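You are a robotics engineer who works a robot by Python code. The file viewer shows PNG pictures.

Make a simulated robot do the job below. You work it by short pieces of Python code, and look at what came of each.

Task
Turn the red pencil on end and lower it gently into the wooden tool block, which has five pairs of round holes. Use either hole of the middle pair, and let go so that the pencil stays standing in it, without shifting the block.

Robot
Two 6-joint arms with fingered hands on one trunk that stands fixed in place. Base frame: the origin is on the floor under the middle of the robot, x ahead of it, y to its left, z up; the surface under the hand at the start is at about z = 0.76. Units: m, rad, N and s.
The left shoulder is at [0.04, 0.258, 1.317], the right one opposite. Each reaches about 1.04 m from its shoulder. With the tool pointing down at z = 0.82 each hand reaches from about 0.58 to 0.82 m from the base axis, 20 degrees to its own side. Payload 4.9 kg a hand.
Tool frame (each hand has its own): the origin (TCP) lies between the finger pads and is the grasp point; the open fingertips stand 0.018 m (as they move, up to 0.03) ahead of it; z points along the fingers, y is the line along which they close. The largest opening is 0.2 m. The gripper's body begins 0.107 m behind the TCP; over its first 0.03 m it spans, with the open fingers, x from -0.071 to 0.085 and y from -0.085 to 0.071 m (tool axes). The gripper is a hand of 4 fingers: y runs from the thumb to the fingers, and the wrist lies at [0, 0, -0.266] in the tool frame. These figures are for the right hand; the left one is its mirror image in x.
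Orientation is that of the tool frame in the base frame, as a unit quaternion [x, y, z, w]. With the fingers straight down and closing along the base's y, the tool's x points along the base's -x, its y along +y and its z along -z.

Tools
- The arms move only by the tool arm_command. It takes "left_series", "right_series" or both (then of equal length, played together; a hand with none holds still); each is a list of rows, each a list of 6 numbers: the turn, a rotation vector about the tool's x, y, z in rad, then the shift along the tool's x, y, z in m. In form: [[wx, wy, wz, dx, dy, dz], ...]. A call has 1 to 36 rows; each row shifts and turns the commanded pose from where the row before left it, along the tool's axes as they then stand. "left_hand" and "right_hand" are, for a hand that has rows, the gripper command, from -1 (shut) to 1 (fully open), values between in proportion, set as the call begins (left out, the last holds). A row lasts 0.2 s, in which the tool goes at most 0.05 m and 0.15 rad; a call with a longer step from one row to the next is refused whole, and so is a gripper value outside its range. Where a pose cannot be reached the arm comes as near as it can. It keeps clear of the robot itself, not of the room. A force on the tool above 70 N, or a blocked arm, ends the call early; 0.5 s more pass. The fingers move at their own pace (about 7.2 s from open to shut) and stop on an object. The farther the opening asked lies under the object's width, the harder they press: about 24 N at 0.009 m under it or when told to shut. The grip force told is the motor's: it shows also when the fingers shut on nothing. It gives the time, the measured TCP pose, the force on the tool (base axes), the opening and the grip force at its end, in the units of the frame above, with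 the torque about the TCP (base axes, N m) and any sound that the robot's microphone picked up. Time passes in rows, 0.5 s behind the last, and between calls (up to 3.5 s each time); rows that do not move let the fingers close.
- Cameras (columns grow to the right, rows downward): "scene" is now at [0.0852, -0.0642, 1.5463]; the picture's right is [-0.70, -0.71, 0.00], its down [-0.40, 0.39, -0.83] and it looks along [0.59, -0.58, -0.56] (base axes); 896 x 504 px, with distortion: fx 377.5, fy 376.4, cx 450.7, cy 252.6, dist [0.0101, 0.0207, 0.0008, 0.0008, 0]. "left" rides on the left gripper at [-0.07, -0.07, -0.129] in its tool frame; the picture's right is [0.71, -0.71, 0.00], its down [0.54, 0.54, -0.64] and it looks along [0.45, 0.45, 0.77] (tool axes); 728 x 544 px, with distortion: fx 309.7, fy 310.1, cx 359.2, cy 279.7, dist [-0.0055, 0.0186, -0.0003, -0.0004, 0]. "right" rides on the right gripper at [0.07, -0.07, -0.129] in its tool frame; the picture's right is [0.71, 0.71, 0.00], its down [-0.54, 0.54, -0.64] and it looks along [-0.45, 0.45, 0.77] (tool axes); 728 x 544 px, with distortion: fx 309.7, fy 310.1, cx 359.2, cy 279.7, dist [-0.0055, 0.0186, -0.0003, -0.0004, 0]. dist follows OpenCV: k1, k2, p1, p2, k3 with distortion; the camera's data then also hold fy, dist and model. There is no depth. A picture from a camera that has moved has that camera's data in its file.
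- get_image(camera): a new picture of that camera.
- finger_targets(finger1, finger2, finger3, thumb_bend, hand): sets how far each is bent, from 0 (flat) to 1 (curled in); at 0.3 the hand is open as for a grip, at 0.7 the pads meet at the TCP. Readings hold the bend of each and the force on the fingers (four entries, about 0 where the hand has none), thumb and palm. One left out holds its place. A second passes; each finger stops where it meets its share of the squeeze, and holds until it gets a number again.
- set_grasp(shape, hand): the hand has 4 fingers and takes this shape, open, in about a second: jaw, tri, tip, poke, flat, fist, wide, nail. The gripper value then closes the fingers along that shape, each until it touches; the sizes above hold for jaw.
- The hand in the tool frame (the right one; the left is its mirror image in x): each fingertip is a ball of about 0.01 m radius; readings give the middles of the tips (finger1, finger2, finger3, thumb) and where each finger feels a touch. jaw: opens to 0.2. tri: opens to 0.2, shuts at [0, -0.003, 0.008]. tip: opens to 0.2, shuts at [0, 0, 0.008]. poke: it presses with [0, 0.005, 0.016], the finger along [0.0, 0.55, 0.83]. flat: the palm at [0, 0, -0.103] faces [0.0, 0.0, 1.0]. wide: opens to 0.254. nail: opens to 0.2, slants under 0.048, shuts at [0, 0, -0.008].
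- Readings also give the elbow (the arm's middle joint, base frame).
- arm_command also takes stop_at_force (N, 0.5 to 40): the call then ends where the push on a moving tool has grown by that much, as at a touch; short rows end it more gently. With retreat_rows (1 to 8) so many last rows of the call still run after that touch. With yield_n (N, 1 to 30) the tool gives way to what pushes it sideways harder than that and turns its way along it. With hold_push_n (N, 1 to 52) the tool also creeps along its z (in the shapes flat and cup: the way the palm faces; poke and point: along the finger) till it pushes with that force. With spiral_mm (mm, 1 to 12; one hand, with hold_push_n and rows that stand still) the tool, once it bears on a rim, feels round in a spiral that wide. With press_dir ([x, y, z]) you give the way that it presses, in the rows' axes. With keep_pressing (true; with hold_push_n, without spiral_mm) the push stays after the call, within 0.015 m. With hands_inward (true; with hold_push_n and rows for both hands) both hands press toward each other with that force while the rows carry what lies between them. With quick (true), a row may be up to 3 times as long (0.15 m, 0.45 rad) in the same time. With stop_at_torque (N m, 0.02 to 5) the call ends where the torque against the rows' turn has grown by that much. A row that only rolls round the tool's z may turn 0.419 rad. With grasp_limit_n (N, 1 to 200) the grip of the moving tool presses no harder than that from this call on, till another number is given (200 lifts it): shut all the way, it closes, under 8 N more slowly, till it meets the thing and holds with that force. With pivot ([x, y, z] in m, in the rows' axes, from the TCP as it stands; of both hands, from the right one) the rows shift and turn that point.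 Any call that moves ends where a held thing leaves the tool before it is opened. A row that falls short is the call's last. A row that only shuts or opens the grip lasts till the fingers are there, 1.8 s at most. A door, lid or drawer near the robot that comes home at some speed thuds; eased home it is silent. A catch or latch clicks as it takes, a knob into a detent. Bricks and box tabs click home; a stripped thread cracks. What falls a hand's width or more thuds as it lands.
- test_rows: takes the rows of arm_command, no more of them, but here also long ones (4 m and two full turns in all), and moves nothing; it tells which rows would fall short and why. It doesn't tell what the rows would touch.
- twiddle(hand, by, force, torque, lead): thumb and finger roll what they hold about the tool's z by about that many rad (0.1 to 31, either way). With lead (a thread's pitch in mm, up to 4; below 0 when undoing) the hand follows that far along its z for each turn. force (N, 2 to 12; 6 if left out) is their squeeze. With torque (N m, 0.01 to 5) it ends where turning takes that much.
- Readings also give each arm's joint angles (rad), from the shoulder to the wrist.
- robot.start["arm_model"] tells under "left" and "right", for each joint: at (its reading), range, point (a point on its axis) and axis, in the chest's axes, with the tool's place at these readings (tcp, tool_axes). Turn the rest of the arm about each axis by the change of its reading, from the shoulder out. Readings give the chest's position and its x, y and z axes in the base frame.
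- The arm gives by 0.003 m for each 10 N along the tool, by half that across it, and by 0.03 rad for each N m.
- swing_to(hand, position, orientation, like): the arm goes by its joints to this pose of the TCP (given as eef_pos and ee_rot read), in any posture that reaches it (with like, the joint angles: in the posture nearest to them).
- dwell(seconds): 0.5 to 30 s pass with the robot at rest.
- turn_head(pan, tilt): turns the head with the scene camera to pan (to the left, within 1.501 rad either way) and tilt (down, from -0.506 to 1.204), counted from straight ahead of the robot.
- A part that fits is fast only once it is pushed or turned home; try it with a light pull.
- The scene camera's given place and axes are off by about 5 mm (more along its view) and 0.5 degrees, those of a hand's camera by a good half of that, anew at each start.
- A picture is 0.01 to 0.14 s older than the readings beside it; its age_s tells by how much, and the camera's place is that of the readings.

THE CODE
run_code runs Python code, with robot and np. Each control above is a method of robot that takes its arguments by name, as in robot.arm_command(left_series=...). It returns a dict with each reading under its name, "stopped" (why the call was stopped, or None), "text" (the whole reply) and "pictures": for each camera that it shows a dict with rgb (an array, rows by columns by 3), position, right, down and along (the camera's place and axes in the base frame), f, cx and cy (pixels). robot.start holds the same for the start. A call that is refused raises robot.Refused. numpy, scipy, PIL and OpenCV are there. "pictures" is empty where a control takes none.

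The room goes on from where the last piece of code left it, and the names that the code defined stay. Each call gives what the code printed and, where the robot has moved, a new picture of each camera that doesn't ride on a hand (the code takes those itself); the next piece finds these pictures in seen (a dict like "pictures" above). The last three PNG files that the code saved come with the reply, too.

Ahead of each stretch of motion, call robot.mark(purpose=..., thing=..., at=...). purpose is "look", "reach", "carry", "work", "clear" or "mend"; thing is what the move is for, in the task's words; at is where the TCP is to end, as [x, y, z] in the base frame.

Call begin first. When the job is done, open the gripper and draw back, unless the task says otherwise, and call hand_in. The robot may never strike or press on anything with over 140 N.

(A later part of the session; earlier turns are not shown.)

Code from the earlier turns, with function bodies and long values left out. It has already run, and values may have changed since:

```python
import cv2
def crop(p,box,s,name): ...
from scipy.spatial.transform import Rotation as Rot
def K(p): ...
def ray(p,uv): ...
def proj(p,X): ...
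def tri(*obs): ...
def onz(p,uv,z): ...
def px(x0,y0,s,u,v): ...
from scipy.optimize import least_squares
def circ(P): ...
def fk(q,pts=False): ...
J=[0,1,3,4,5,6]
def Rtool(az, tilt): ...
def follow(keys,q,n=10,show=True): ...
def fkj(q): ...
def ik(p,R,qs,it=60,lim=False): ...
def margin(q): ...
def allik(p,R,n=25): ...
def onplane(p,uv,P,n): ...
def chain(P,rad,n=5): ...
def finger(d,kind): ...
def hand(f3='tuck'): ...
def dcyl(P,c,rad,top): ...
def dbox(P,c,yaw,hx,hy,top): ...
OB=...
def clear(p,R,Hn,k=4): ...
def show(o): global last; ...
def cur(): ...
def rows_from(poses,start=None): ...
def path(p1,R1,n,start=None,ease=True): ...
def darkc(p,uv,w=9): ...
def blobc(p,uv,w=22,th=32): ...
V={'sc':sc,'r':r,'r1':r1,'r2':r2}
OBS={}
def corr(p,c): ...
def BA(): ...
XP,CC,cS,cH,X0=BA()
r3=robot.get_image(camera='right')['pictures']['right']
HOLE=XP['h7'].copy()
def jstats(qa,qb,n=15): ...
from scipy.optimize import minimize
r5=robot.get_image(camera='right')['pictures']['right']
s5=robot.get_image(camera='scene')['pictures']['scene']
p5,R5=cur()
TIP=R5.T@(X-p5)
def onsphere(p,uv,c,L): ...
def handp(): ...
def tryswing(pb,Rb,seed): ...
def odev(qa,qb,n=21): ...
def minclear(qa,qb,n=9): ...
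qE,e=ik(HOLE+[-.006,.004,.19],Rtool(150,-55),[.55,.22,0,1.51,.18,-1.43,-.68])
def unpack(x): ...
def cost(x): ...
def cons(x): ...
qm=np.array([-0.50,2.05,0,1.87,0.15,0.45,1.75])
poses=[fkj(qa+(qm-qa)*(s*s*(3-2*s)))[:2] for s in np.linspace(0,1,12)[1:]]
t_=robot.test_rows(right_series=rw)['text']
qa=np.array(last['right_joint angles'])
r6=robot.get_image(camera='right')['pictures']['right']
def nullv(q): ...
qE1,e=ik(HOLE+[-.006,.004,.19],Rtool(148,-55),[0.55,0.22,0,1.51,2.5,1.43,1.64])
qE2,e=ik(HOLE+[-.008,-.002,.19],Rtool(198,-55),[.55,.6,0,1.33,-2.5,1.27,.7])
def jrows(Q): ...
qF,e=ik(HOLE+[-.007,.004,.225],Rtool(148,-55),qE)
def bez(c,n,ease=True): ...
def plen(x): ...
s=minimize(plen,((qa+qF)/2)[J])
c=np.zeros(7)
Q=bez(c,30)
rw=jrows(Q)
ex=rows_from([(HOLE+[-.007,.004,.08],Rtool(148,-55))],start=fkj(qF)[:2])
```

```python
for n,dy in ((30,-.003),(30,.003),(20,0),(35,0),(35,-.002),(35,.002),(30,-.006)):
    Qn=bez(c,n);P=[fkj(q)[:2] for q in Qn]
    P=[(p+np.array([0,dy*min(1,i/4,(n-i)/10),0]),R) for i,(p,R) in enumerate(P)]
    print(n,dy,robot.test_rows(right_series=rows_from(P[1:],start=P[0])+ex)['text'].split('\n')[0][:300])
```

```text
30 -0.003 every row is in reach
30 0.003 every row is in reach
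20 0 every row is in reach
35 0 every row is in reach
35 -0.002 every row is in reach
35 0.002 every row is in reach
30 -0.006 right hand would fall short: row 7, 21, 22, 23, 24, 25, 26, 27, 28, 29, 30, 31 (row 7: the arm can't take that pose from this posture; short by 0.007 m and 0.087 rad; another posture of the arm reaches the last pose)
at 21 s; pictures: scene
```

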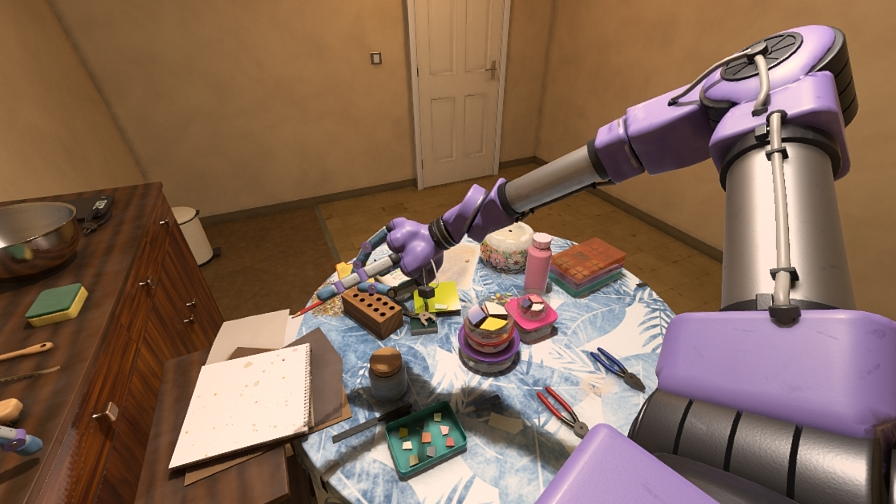

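```python
show(robot.arm_command(right_series=rw))
r6=robot.get_image(camera='right')['pictures']['right'];crop(r6,(0,0,728,544),1.6,'b.png')
s6=robot.get_image(camera='scene')['pictures']['scene'];crop(s6,(280,170,470,370),5,'a.png')
```

```text
stopped None
time_s: 27.0
right_eef_pos: [0.8092, -0.4548, 1.0556]
right_ee_rot: [0.243, 0.854, -0.127, 0.443]
right_wrist_force: [-0.4, 0.3, -1.0]
right_torque: [0.02, -0.01, 0.01]
right_width: 0.1308
right_finger_force: 3.2
right_shape: fingers
right_bend: [0.0, 0.68, 0.36, 0.7]
right_finger forces: [0.0, 2.8, 0.0, 0.1, 2.7, 0.0]
right_fingertips: [[0.1441, 0.0002, -0.0118], [-0.0001, 0.0124, 0.0097], [-0.0943, -0.0004, 0.008], [-0.0002, -0.0102, 0.0087]]
right_touch: [-, [-0.0014, 0.0039, 0.0098], -, [-0.0007, -0.0032, 0.0105]]
right_joint angles: [0.578, 0.197, 0.0, 1.541, 0.171, -1.51, -0.646]
right_elbow: [0.2665, -0.3318, 1.0258]
right joints allow a turn about the tool's z of: [3.665, -2.269]
at 27 s; pictures: scene, b.png, a.png
```

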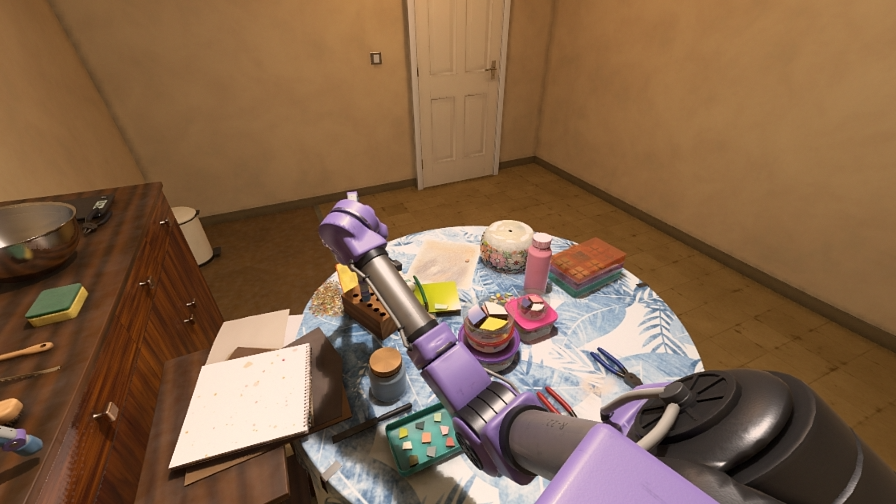

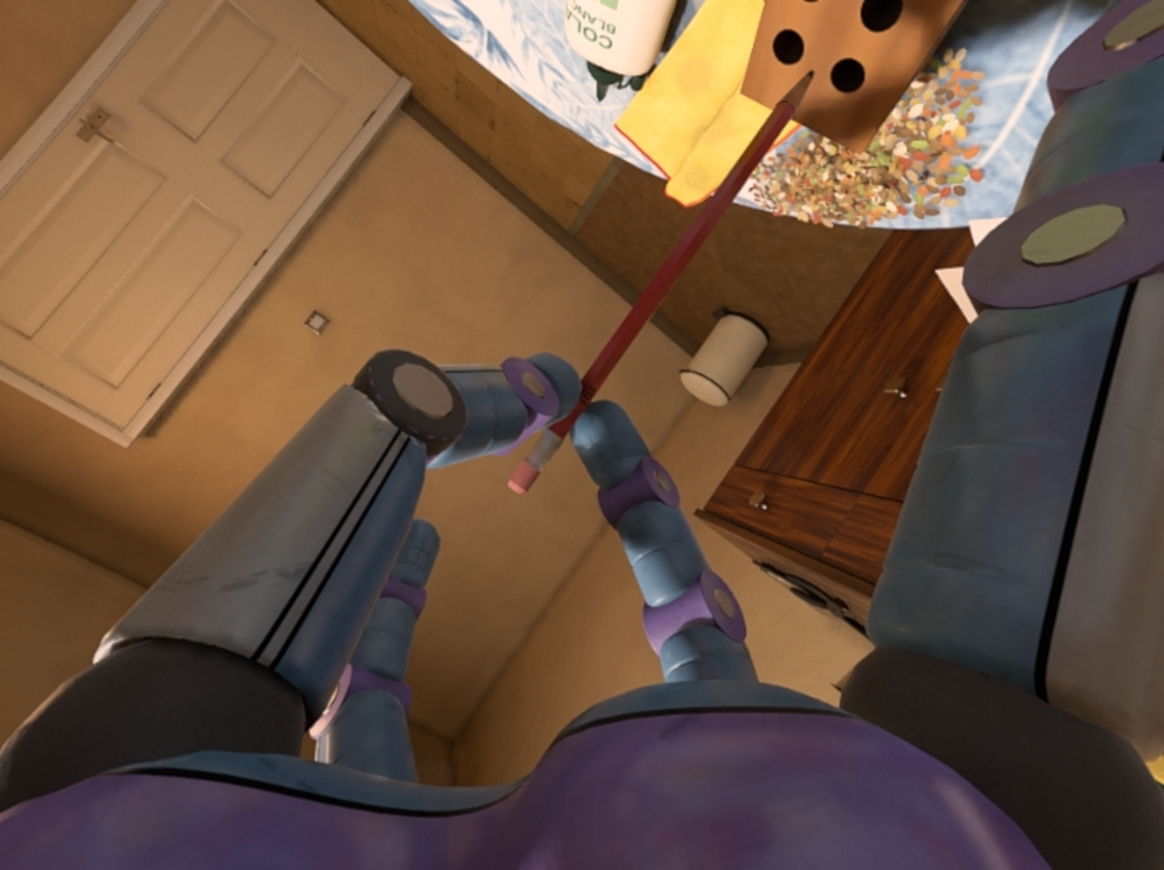

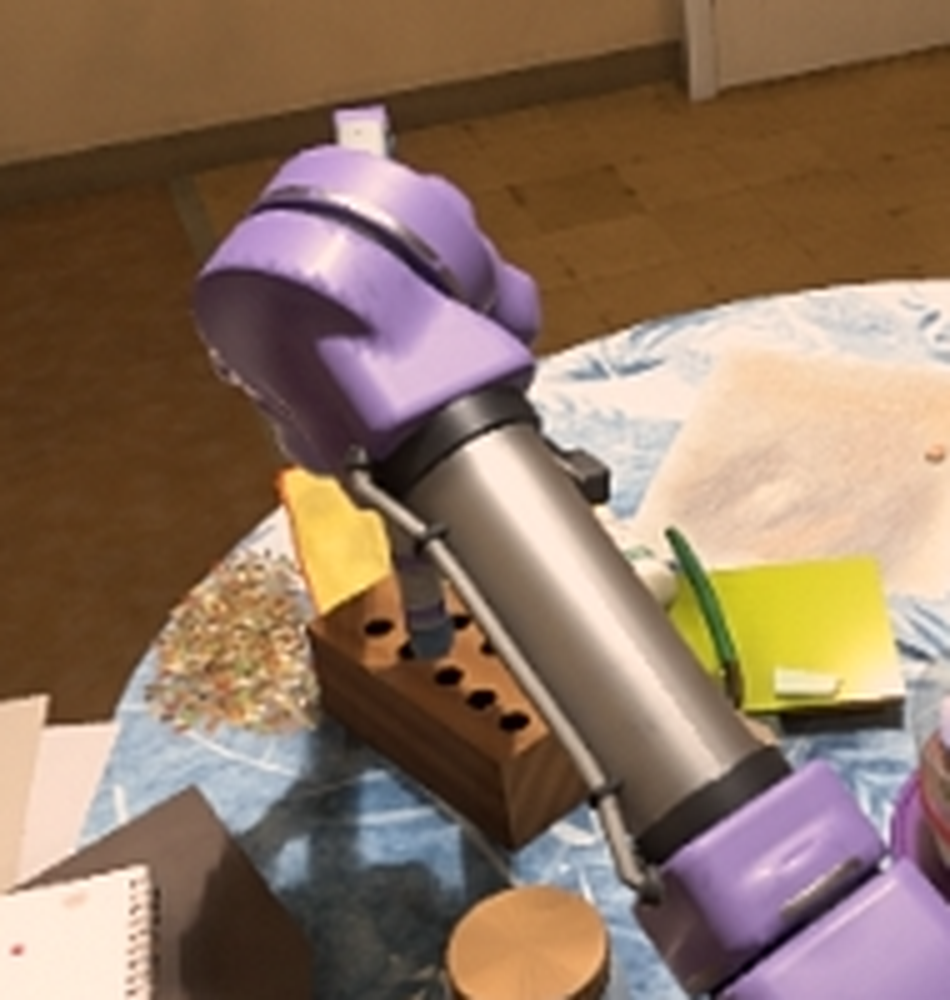

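```python
crop(r6,(470,0,570,100),9,'c.png');crop(r6,(275,190,435,330),7,'b.png')
p6,R6=cur();c6=corr(r6,cH)
for n in ('h4','h9','h8','h7'):
    uv=proj(c6,XP[n])[0];print(n,uv,(uv+.5-[470,0])*9)
for n,a in (('h4',(788,47)),('h9',(848,75))):
    uv=darkc(r6,px(0,0,1.6,*a),17)[0];print(n,uv,onz(c6,uv,.8307)-XP[n])
```

```text
h4 [489.0348  33.1278] [175.8136 302.6499]
h9 [525.6624  51.101 ] [505.4617 464.4088]
h8 [545.9823  10.7637] [688.341  101.3734]
h7 [578.1317 -52.523 ] [ 977.6849 -468.207 ]
h4 (np.float64(492.68476222941877), np.float64(28.958255212772002)) [-0.0044  0.0014  0.0001]
h9 (np.float64(529.8322473885614), np.float64(47.024860378529326)) [-0.0043  0.0011 -0.    ]
at 27 s; pictures: c.png, b.png
```

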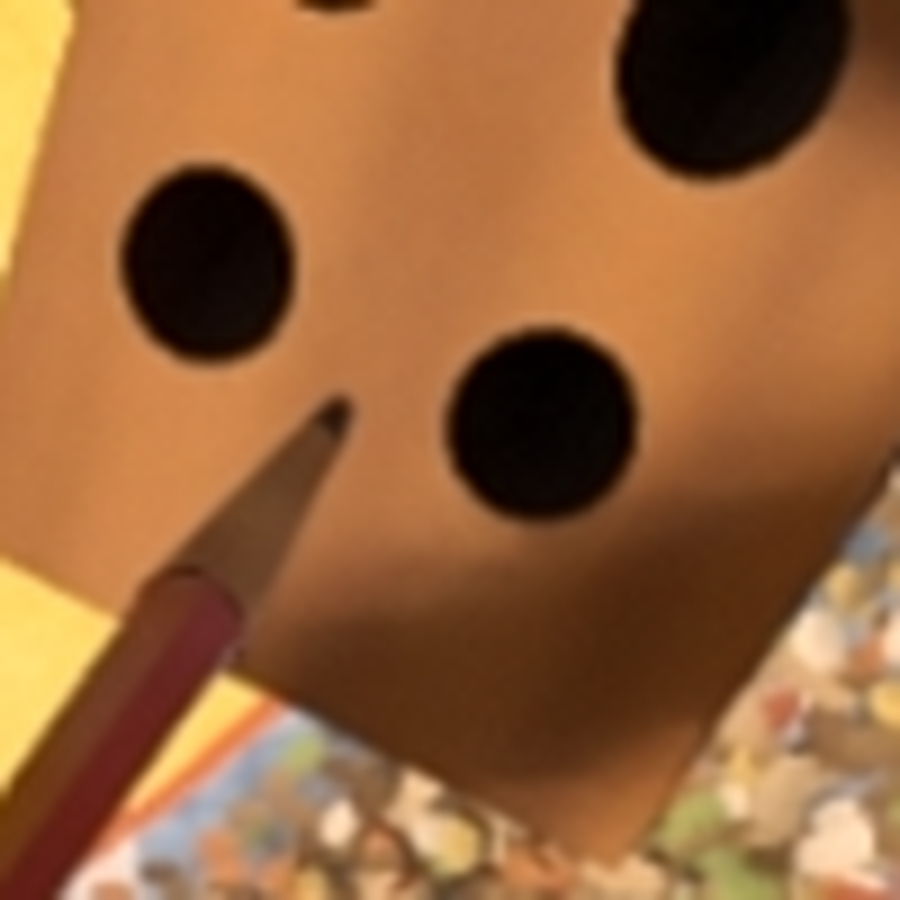

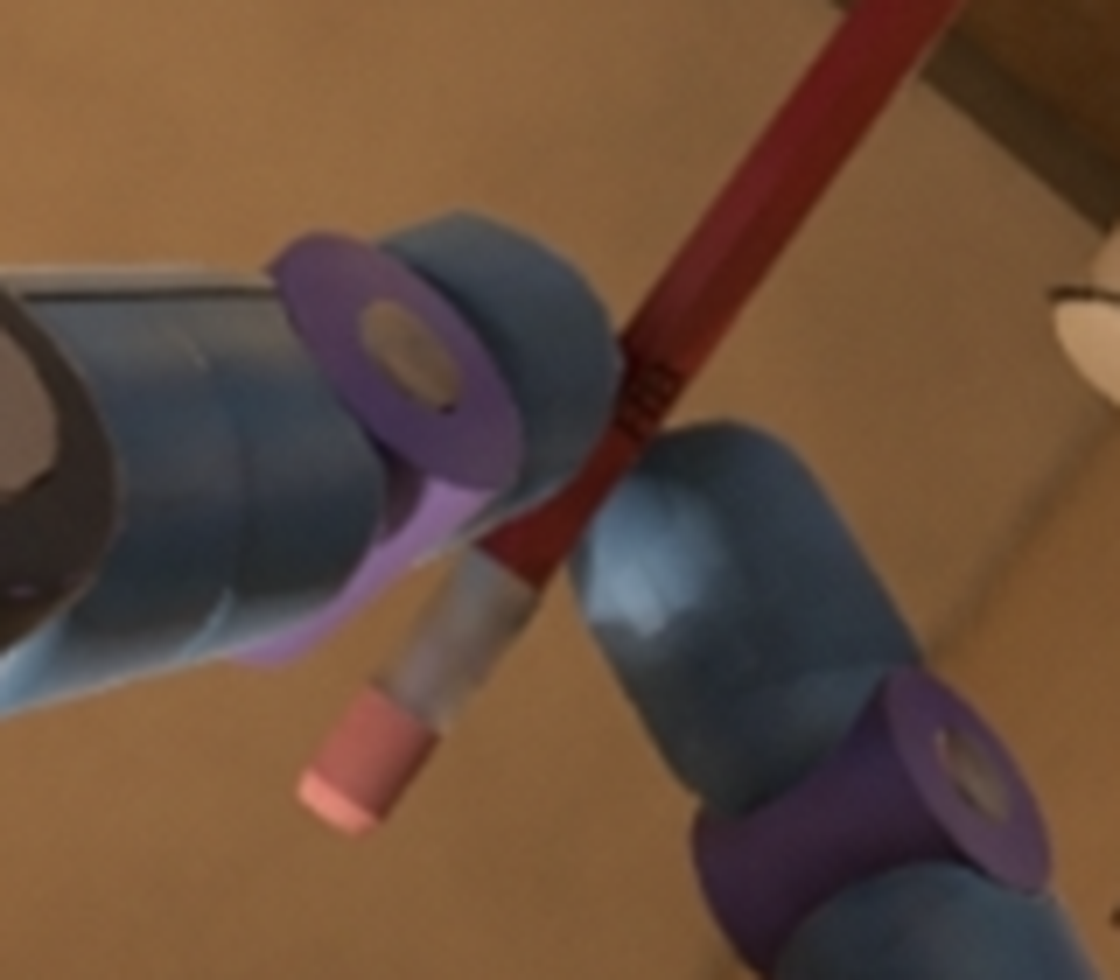

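```python
V['r3']=r3;V['r6']=r6
for n,a in (('h4',(788,47)),('h9',(848,75))): OBS[n]['r6']=darkc(r6,px(0,0,1.6,*a),17)[0]
for i,a in ((5,(782,572)),(6,(815,574)),(7,(845,576)),(1,(798,625)),(2,(829,624))): OBS['h%d'%i]['r3']=darkc(r3,px(0,0,1.6,*a),11)[0]
OBS['fer']['r3']=px(275,190,7,530,592);OBS['end']['r3']=px(275,190,7,356,843)
for n,a in (('lime',(215,230)),('yel',(338,65))): OBS[n]['r3']=blobc(r3,px(0,0,1.6,*a),32)
XP,CC,cS,cH,X0=BA()
for n in XP: print(n,XP[n],{k:(proj(CC[k],XP[n])[0]-OBS[n][k]).round(1).tolist() for k in OBS[n]})
c6=corr(r6,cH);PINT=np.array([-.0008,.0004,.0100])
for L in (.1395,.141,.1425):
    X=onsphere(c6,px(470,0,9,346,397),p6+R6@PINT,L);print(L,X,R6.T@(X-p6),(X-p6-R6@PINT)/L)
print((proj(c6,p6+R6@PINT)+.5-[275,190])*7,p6+R6@PINT)
X,e=tri((corr(s5,cS),px(330,280,9,37,573)),(corr(r5,cH),px(450,10,9,429,362)));print(R5.T@(X-p5),e,np.linalg.norm(R5.T@(X-p5)-PINT))
```

```text
rms 0.528059948939434 max 3.859074090975615 scene [-0.0015  0.0001  0.0031  0.0009 -0.0025 -0.0025] hand [ 0.0003 -0.0007  0.0034 -0.0023 -0.0036  0.0008]
h0 [ 0.7655 -0.4967  0.8268] {'sc': [-0.0, 0.1], 'r': [0.0, 0.0], 'r1': [-0.0, 0.0]}
h1 [ 0.7932 -0.4944  0.8268] {'sc': [0.1, 0.1], 'r': [-0.0, 0.0], 'r3': [0.0, -0.0]}
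h2 [ 0.8213 -0.4921  0.8267] {'sc': [0.0, 0.1], 'r': [-0.0, -0.1], 'r3': [0.0, 0.0]}
h3 [ 0.8547 -0.4894  0.8269] {'sc': [0.1, -0.0], 'r': [-0.1, 0.1], 'r2': [-0.0, -0.1]}
h4 [ 0.8853 -0.4871  0.8268] {'sc': [-0.0, -0.2], 'r': [-0.0, 0.1], 'r2': [-0.2, 0.0], 'r6': [0.0, 0.0]}
h5 [ 0.7625 -0.4638  0.8268] {'sc': [0.1, -0.0], 'r': [-0.0, -0.1], 'r3': [0.1, -0.0]}
h6 [ 0.7906 -0.4615  0.8267] {'sc': [0.0, -0.0], 'r': [0.0, -0.1], 'r3': [0.1, 0.0]}
h7 [ 0.8186 -0.4593  0.8267] {'sc': [-0.0, 0.0], 'r': [-0.0, -0.0], 'r2': [-0.0, -0.1], 'r3': [0.1, 0.1]}
h8 [ 0.8521 -0.4565  0.8269] {'sc': [-0.0, 0.0], 'r': [-0.0, 0.1], 'r2': [-0.0, -0.0]}
h9 [ 0.8825 -0.454   0.827 ] {'sc': [-0.1, -0.1], 'r': [0.1, -0.0], 'r2': [-0.1, -0.0], 'r6': [-0.0, -0.0]}
lime [ 0.4625 -0.3891  0.7677] {'sc': [0.0, 0.1], 'r': [-0.0, -0.0], 'r1': [1.4, 0.6], 'r2': [-0.2, -0.1], 'r3': [-0.1, -0.1]}
pink [ 0.4305 -0.3799  0.7676] {'sc': [-0.0, -0.1], 'r': [-0.0, -0.1], 'r1': [-0.1, -0.2], 'r2': [0.1, 0.1]}
yel [ 0.4878 -0.3123  0.767 ] {'sc': [0.1, -0.0], 'r': [0.1, -0.0], 'r1': [-0.2, -0.1], 'r2': [0.1, -0.0], 'r3': [0.1, 0.0]}
tip [ 0.6346 -0.2787  0.8643] {'sc': [0.1, 0.3], 'r': [0.2, 0.0], 'r1': [0.0, 0.1], 'r2': [0.0, 0.0]}
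cone [ 0.6295 -0.2934  0.8653] {'sc': [-0.1, -0.2], 'r': [-0.2, -0.0], 'r1': [-0.3, -0.1], 'r2': [0.1, -0.1]}
fer [ 0.5853 -0.4219  0.8661] {'sc': [-0.2, -0.0], 'r': [-0.0, 0.1], 'r2': [-0.0, 0.1], 'r3': [-0.0, -0.1]}
end [ 0.5791 -0.4444  0.8633] {'sc': [-0.0, -0.0], 'r': [0.1, -0.0], 'r2': [0.2, -0.0], 'r3': [-0.2, 0.1]}
0.1395 [ 0.8059 -0.4594  0.9114] [ 0.1181 -0.0054  0.0827] [-0.0776 -0.0029 -0.997 ]
0.141 [ 0.8075 -0.4596  0.9098] [ 0.1186 -0.0048  0.0848] [-0.0655 -0.0044 -0.9978]
0.1425 [ 0.8091 -0.4599  0.9082] [ 0.1191 -0.0041  0.0869] [-0.0539 -0.0059 -0.9985]
[[584.072  495.0325]] [ 0.8167 -0.459   1.0505]
[ 0.1142 -0.0025  0.0947] [0.0007, 0.0007] 0.1428274240985014
at 27 s; pictures: none, as the robot has not moved
```

```python
HOLE=XP['h7'].copy()
uu=XP['tip']-XP['fer'];uu[2]=0;uu/=np.linalg.norm(uu)
SS={n:(XP[n]-XP['fer'])@uu for n in ('end','fer','cone','tip')};print(SS)
def fitpencil(pic,p,R,obs):
    c_=corr(pic,cH);pin=p+R@PINT;v=pin-c_['position'];v/=np.linalg.norm(v)
    def f(x):
        F=x[:3];d=np.array([x[3],x[4],-1]);d/=np.linalg.norm(d)
        res=[(proj(c_,F+d*SS[n])[0]-uv)/s for n,(uv,s) in obs.items()]
        off=(F-pin)-d*((F-pin)@d)
        return np.concatenate(res+[off/.0015])
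    s=least_squares(f,np.r_[pin+[0,0,.011],0,0],x_scale=[.001]*3+[.01]*2);F=s.x[:3];d=np.array([s.x[3],s.x[4],-1]);d/=np.linalg.norm(d)
    print('res',s.fun.round(1),'L',(F+d*SS['tip']-pin)@d);return F+d*SS['tip'],d
T6,d6=fitpencil(r6,p6,R6,{'tip':(px(470,0,9,346,397),.5),'cone':(px(470,0,9,200,598),1),'fer':(px(275,190,7,507,570),.5),'end':(px(275,190,7,335,805),.7)})
print(T6,d6,R6.T@(T6-p6))
```

```text
{'end': np.float64(-0.023341800168869085), 'fer': np.float64(0.0), 'cone': np.float64(0.13585000158640398), 'tip': np.float64(0.15147041339625214)}
res [ 0.3 -0.5 -0.5  1.3  0.4 -1.1 -0.3  1.5  0.4 -1.1 -0. ] L 0.14361307109283847
[ 0.8101 -0.46    0.907 ] [-0.051   0.0049 -0.9987] [ 0.1195 -0.0037  0.0884]
at 27 s; pictures: none, as the robot has not moved
```

```python
TIP=np.array([.1192,-.004,.0873]);dW=np.array([-.052,.002,-1]);dW/=np.linalg.norm(dW)
ax=np.cross(dW,[0,0,-1.]);RI=Rot.from_rotvec(ax/np.linalg.norm(ax)*np.arcsin(np.linalg.norm(ax))).as_matrix()@R6
OB['block']=lambda P:dbox(P,[.830,-.471],.084,.087,.039,.827);OB['table']=lambda P:P[:,2]-.76
pI=HOLE+[0,0,.010]-RI@TIP;print(pI,clear(pI-[0,0,.075],RI,hand(),4))
robot.mark(purpose='carry',thing='red pencil',at=(pI-[0,0,.065]).tolist())
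show(robot.arm_command(right_series=rows_from(path(pI,RI,8))))
r7=robot.get_image(camera='right')['pictures']['right'];crop(r7,(0,0,728,544),1.6,'b.png');crop(r7,(470,0,570,100),9,'c.png')
s7=robot.get_image(camera='scene')['pictures']['scene'];crop(s7,(320,250,430,350),9,'a.png')
p7,R7=cur();print(p7+R7@TIP-HOLE,(proj(corr(r7,cH),HOLE)+.5-[470,0])*9)
```

```text
[ 0.8108 -0.4539  0.9842] [(0.022, 'f1', 'table'), (0.024, 'f1', 'block'), (0.046, 'cam', 'lid'), (0.055, 'f1', 'jar')]
stopped None
time_s: 28.9
right_eef_pos: [0.8099, -0.4562, 0.9836]
right_ee_rot: [0.248, 0.841, -0.12, 0.466]
right_wrist_force: [0.1, 0.2, 0.4]
right_torque: [0.0, 0.0, -0.02]
right_width: 0.1308
right_finger_force: 2.7
right_shape: fingers
right_bend: [0.0, 0.68, 0.36, 0.7]
right_finger forces: [0.0, 2.7, 0.0, 0.0, 2.8, 0.1]
right_fingertips: [[0.1441, 0.0002, -0.0118], [-0.0001, 0.0124, 0.0097], [-0.0943, -0.0004, 0.008], [-0.0002, -0.0102, 0.0087]]
right_touch: [-, [-0.0008, 0.0042, 0.0102], -, [-0.0011, -0.0033, 0.0107]]
right_joint angles: [0.478, 0.187, 0.0, 1.478, 0.033, -1.267, -0.634]
right_elbow: [0.2381, -0.3296, 1.0052]
right joints allow a turn about the tool's z of: [3.491, -2.269]
[-0.0004 -0.0017  0.0094] [[481.3045 230.4459]]
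at 29 s; pictures: scene, b.png, c.png, a.png
```

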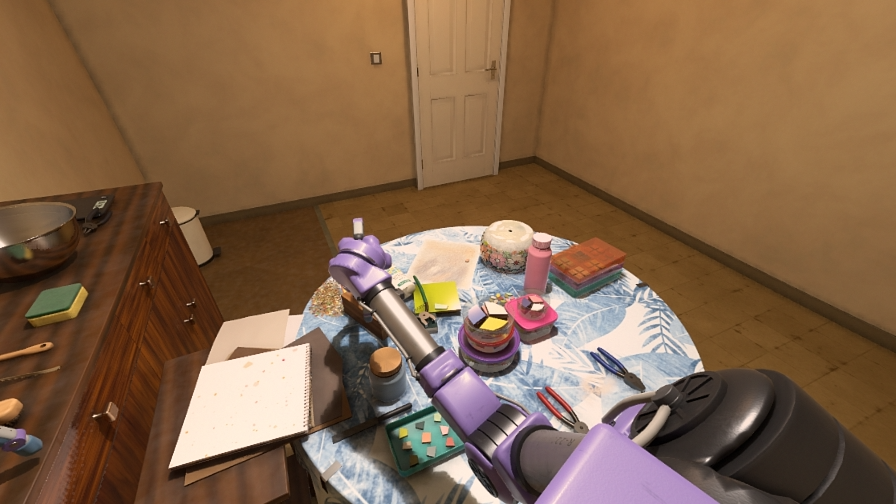

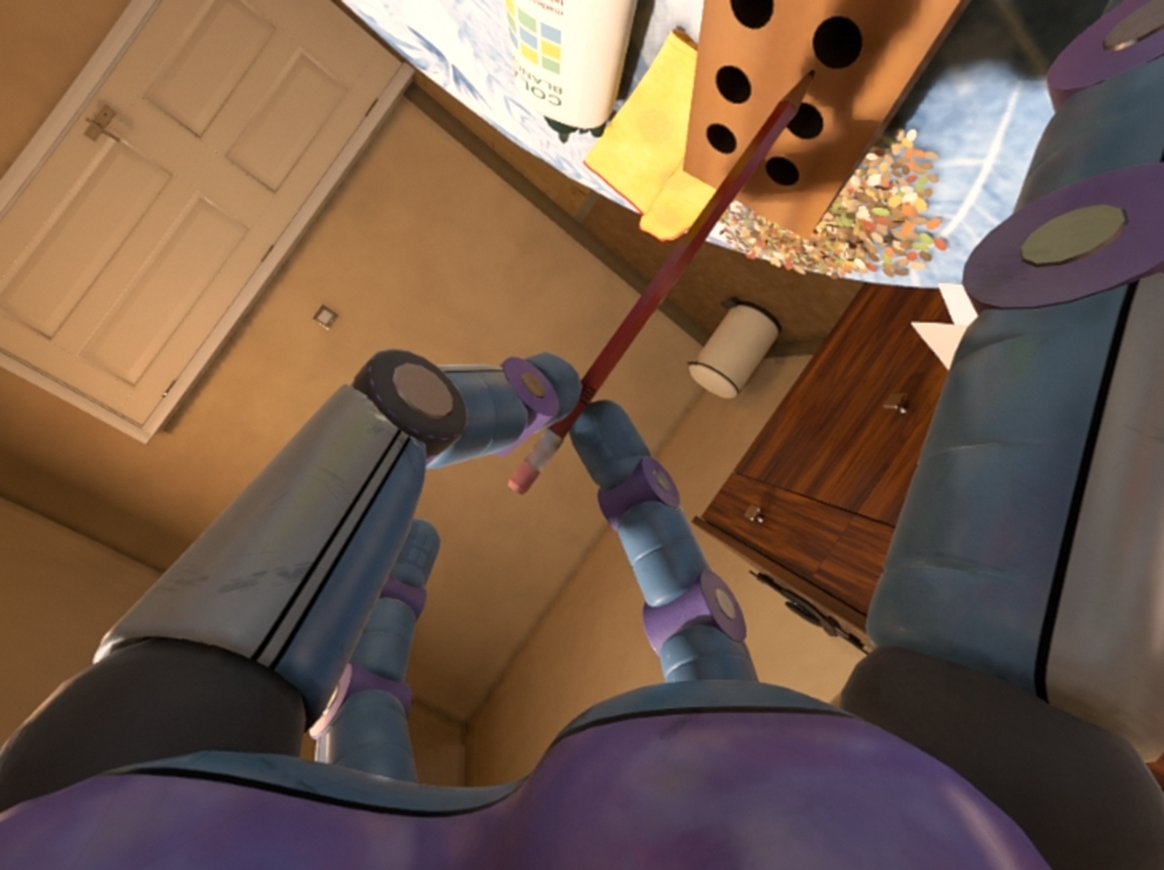

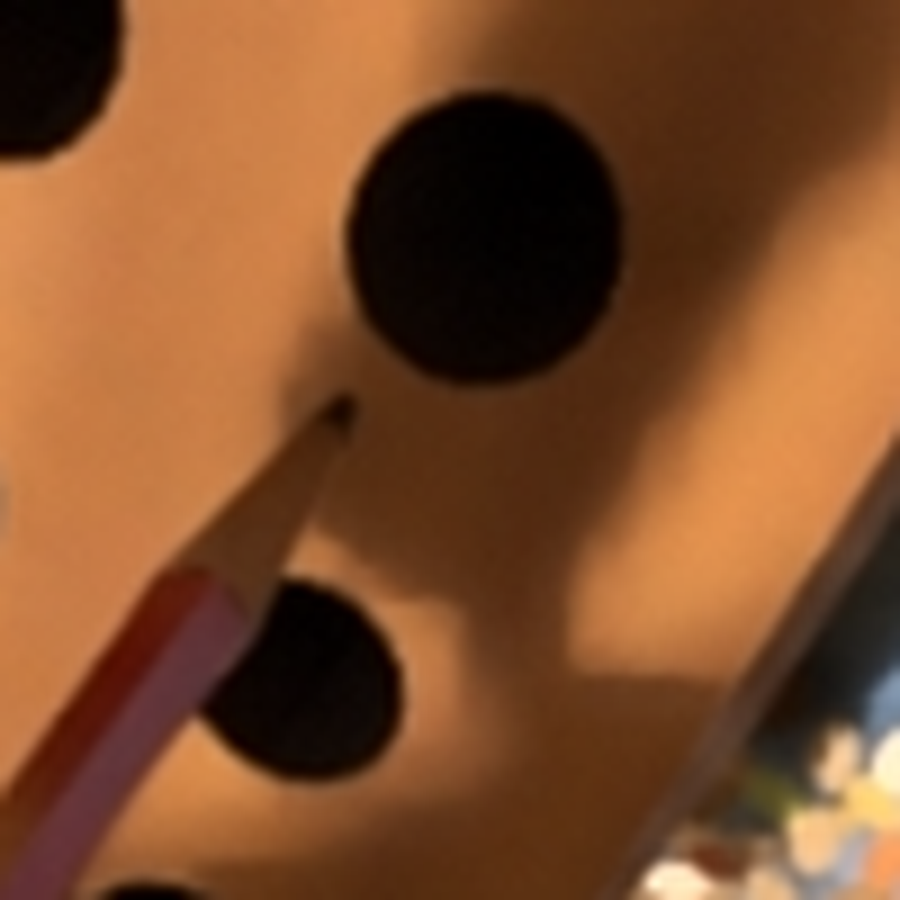

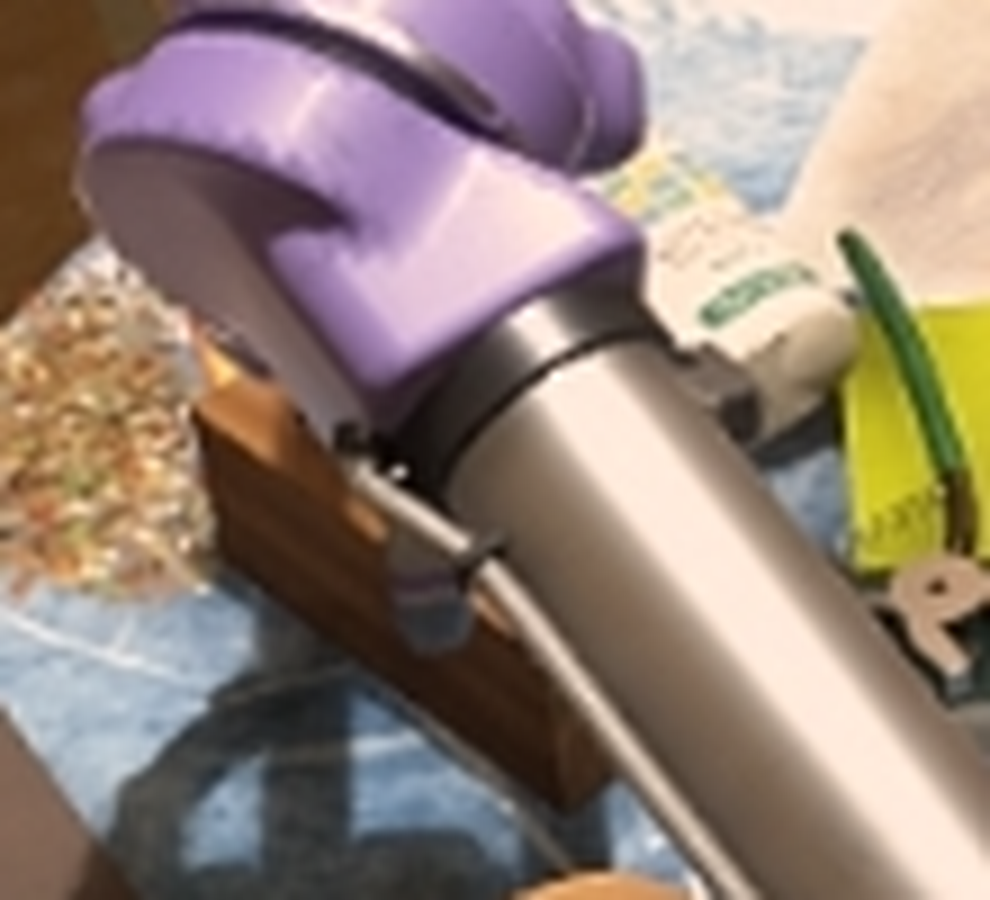

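```python
c7=corr(r7,cH)
cc=circ([onz(c7,px(470,0,9,*a),HOLE[2]) for a in [(346,237),(390,132),(487,91),(585,135),(624,232),(582,340),(480,385),(385,342)]]);print(cc,HOLE)
HOLE[:2]=cc[0][:2]
err=HOLE-(p7+R7@TIP);err[2]=0;print(err)
P=[(p7+err*min(1,i/2)-np.array([0,0,.003*i]),R7) for i in range(1,12)]
show(robot.arm_command(right_series=rows_from(P),stop_at_force=2))
r8=robot.get_image(camera='right')['pictures']['right'];crop(r8,(0,0,728,544),1.6,'b.png');crop(r8,(440,20,550,130),9,'c.png')
p8,R8=cur();print(p8+R8@TIP-HOLE)
```

```text
(array([ 0.8194, -0.4589,  0.0085]), np.float64(7.609179522083398e-05)) [ 0.8186 -0.4593  0.8267]
[0.0012 0.0021 0.    ]
stopped None
time_s: 31.5
right_eef_pos: [0.8102, -0.4531, 0.9531]
right_ee_rot: [0.248, 0.841, -0.12, 0.466]
right_wrist_force: [0.7, -0.7, -0.1]
right_torque: [0.03, 0.03, 0.0]
right_width: 0.1308
right_finger_force: 2.9
right_shape: fingers
right_bend: [0.0, 0.68, 0.36, 0.7]
right_finger forces: [0.0, 2.6, 0.0, 0.0, 2.8, 0.0]
right_fingertips: [[0.1441, 0.0002, -0.0118], [-0.0001, 0.0124, 0.0097], [-0.0943, -0.0004, 0.008], [-0.0002, -0.0102, 0.0087]]
right_touch: [-, [-0.0005, 0.004, 0.0093], -, [-0.001, -0.0033, 0.0106]]
right_joint angles: [0.454, 0.175, 0.0, 1.435, -0.021, -1.189, -0.627]
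right_elbow: [0.2305, -0.322, 1.0032]
right joints allow a turn about the tool's z of: [3.491, -2.269]
[-0.0009  0.001  -0.0211]
at 32 s; pictures: scene, b.png, c.png
```

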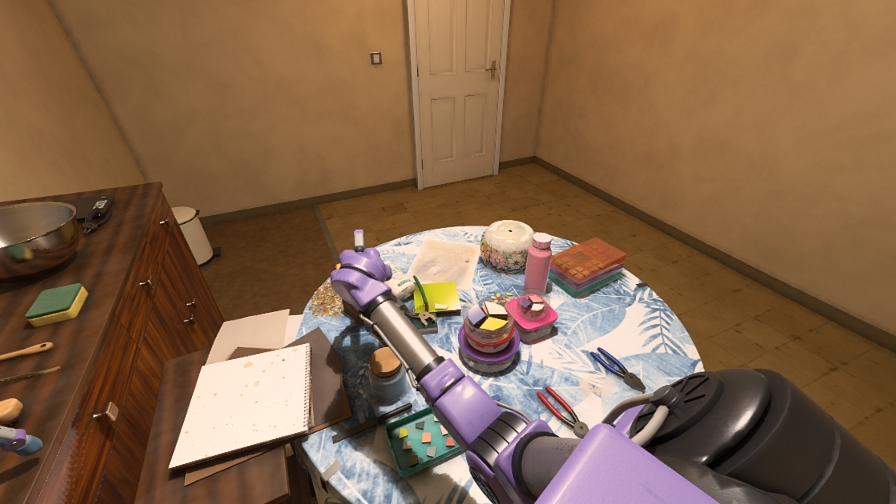

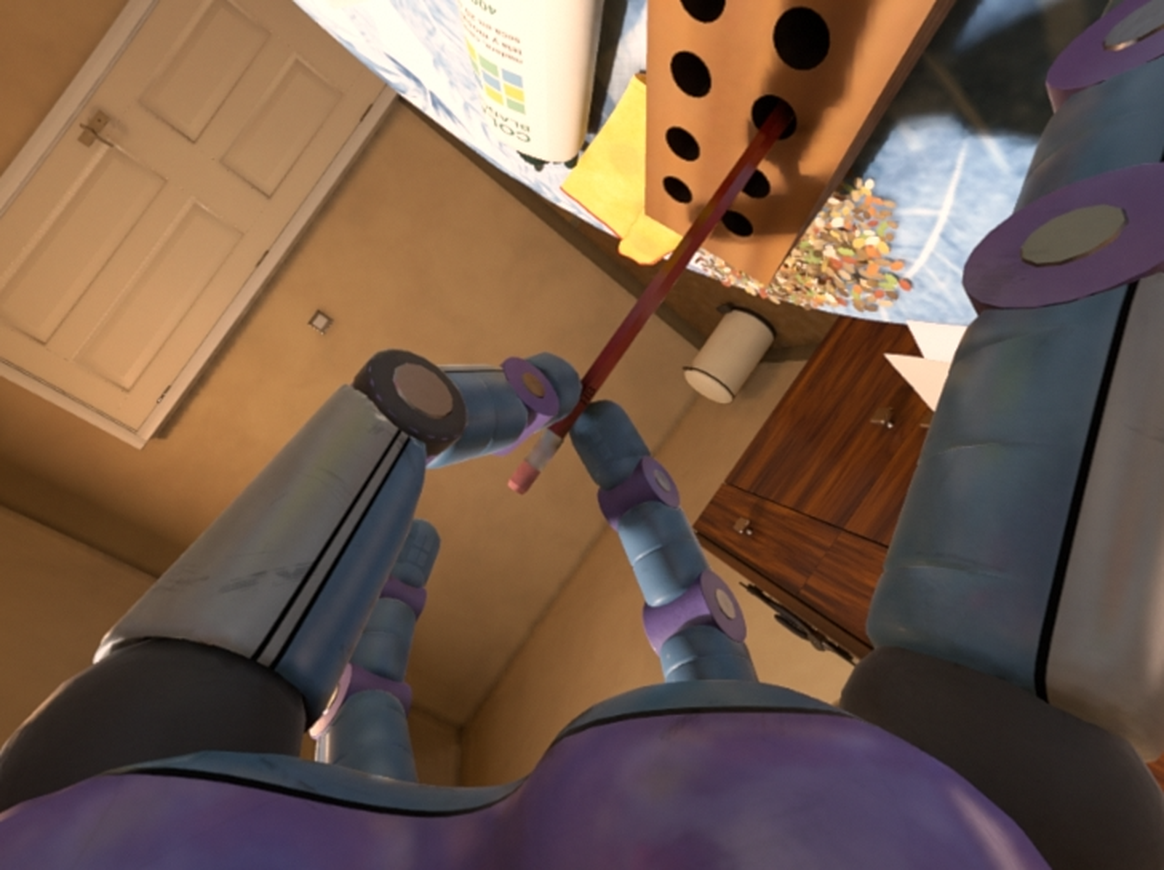

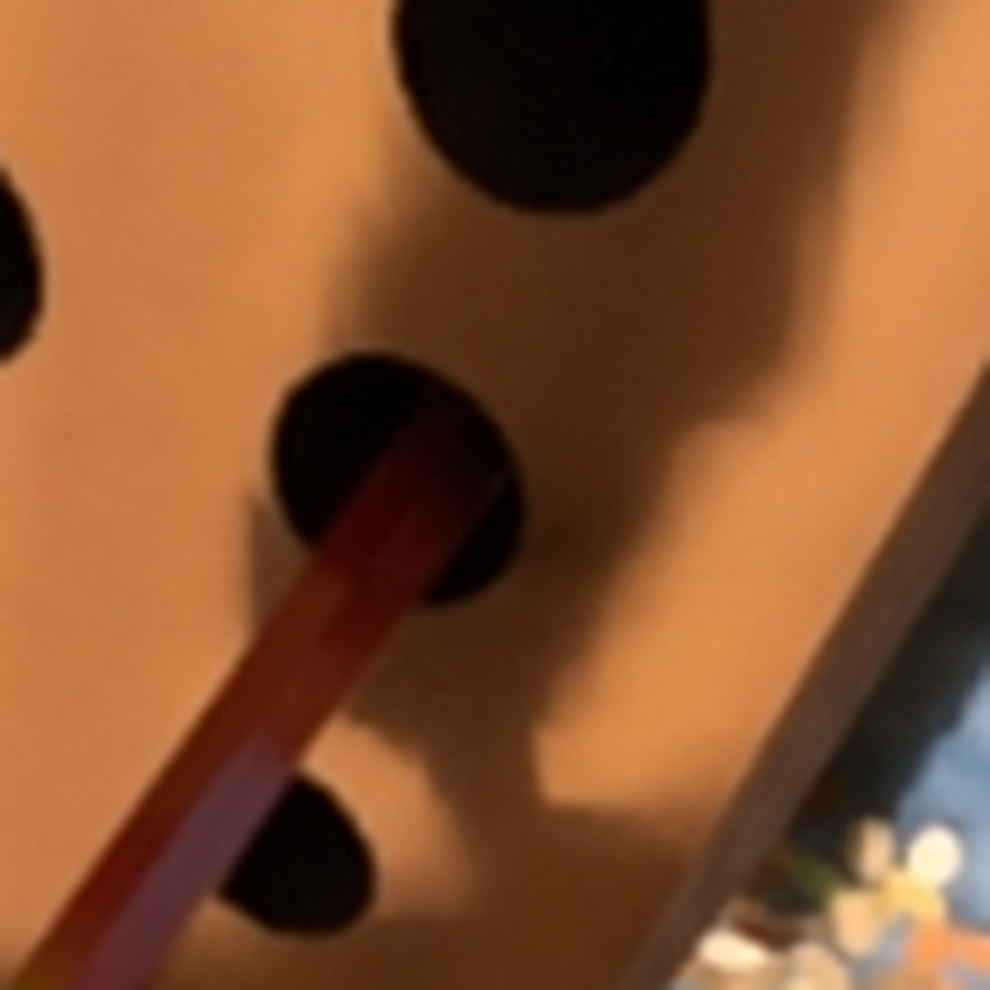

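```python
P=[(p8+np.array([.0005,-.0007,0])*min(1,i/4)-np.array([0,0,.002*i]),R8) for i in range(1,23)]
show(robot.arm_command(right_series=rows_from(P),stop_at_force=1.5))
r9=robot.get_image(camera='right')['pictures']['right'];crop(r9,(0,0,728,544),1.6,'b.png');crop(r9,(275,190,435,330),7,'c.png')
p9,R9=cur();print(p9+R9@TIP-HOLE)
```

```text
stopped stopped in row 4 (right hand): the held thing left the tool; the commanded pose is now the measured one
time_s: 32.5
right_eef_pos: [0.8111, -0.4545, 0.9451]
right_ee_rot: [0.248, 0.841, -0.12, 0.466]
right_wrist_force: [-0.1, 0.5, 0.4]
right_torque: [-0.02, -0.03, 0.0]
right_width: 0.1307
right_finger_force: 0.1
right_shape: fingers
right_bend: [0.0, 0.7, 0.36, 0.7]
right_finger forces: [0.0, 0.1, 0.0, 0.0, 0.0, 0.1]
right_fingertips: [[0.1441, 0.0002, -0.0118], [-0.0009, 0.0101, 0.0086], [-0.0943, -0.0004, 0.008], [0.0003, -0.0104, 0.0077]]
right_joint angles: [0.452, 0.175, 0.0, 1.419, -0.03, -1.171, -0.627]
right_elbow: [0.2305, -0.322, 1.0032]
right joints allow a turn about the tool's z of: [3.491, -2.269]
stopped in row 4 (right hand): the held thing left the tool; the commanded pose is now the measured one
[ 0.     -0.0004 -0.0291]
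at 32 s; pictures: scene, b.png, c.png
```

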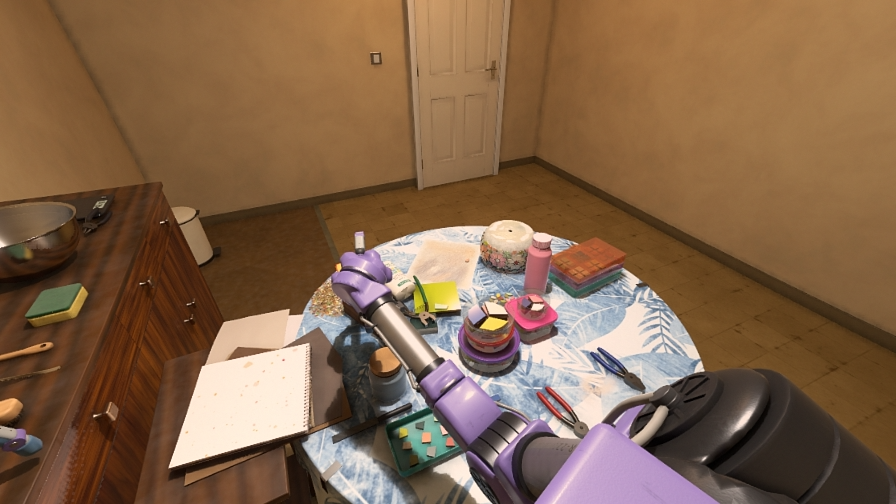

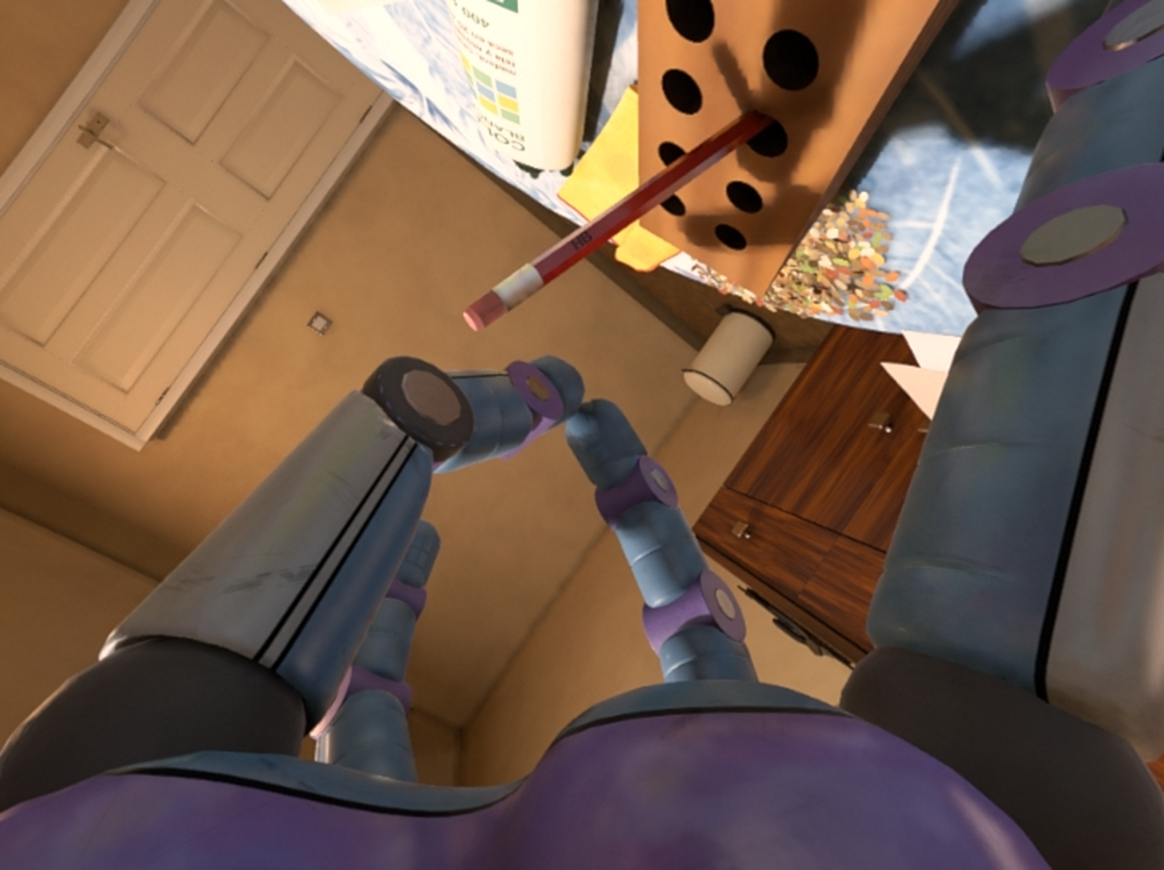

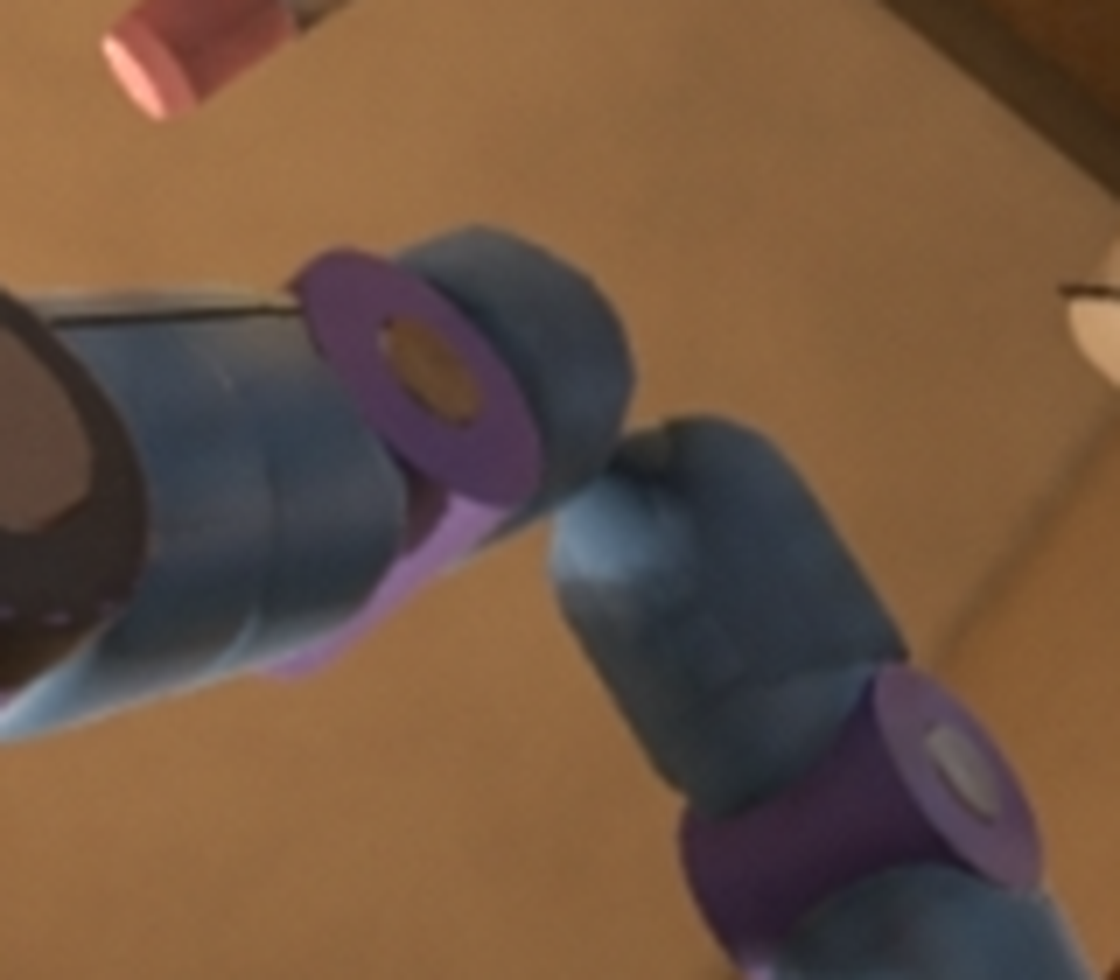

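```python
r9=robot.get_image(camera='right')['pictures']['right']
crop(r9,(280,130,390,220),10,'a.png')
im=dict(r9);im['rgb']=(255*(r9['rgb']/255.)**.6).astype(np.uint8);crop(im,(420,40,520,120),10,'b.png')
print(last['text'])
```

```text
time_s: 32.5
left_eef_pos: [0.7346, 0.2577, 1.0031]
left_ee_rot: [0.0, 1.0, 0.0, 0.0]
left_wrist_force: [0.3, 0.8, -0.4]
left_torque: [0.03, 0.0, 0.02]
left_width: 0.1995
left_finger_force: 0.1
left_shape: jaw
left_bend: [0.3, 0.3, 0.3, 0.3]
left_finger forces: [0.1, 0.0, 0.0, 0.0, 0.0, 0.0]
left_fingertips: [[-0.1097, -0.0003, 0.008], [-0.0009, 0.1105, 0.0082], [0.1095, 0.0, 0.0082], [0.0001, -0.1102, 0.0077]]
left_joint angles: [0.951, 0.0, 0.0, 1.063, 1.99, 2.704, -2.723]
left_elbow: [0.3643, 0.2594, 1.1276]
right_eef_pos: [0.8111, -0.4545, 0.9451]
right_ee_rot: [0.248, 0.841, -0.12, 0.466]
right_wrist_force: [-0.1, 0.5, 0.4]
right_torque: [-0.02, -0.03, 0.0]
right_width: 0.1307
right_finger_force: 0.1
right_shape: fingers
right_bend: [0.0, 0.7, 0.36, 0.7]
right_finger forces: [0.0, 0.1, 0.0, 0.0, 0.0, 0.1]
right_fingertips: [[0.1441, 0.0002, -0.0118], [-0.0009, 0.0101, 0.0086], [-0.0943, -0.0004, 0.008], [0.0003, -0.0104, 0.0077]]
right_joint angles: [0.452, 0.175, 0.0, 1.419, -0.03, -1.171, -0.627]
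right_elbow: [0.2305, -0.322, 1.0032]
right joints allow a turn about the tool's z of: [3.491, -2.269]
chest position: [0.0002, 0.0003, 1.3166]
chest axes: [[1.0, 0.0, 0.0], [0.0, 1.0, 0.0], [0.0, 0.0, 1.0]]
head pan, tilt: [-0.777, 0.595]
stopped in row 4 (right hand): the held thing left the tool; the commanded pose is now the measured one
at 32 s; pictures: a.png, b.png
```

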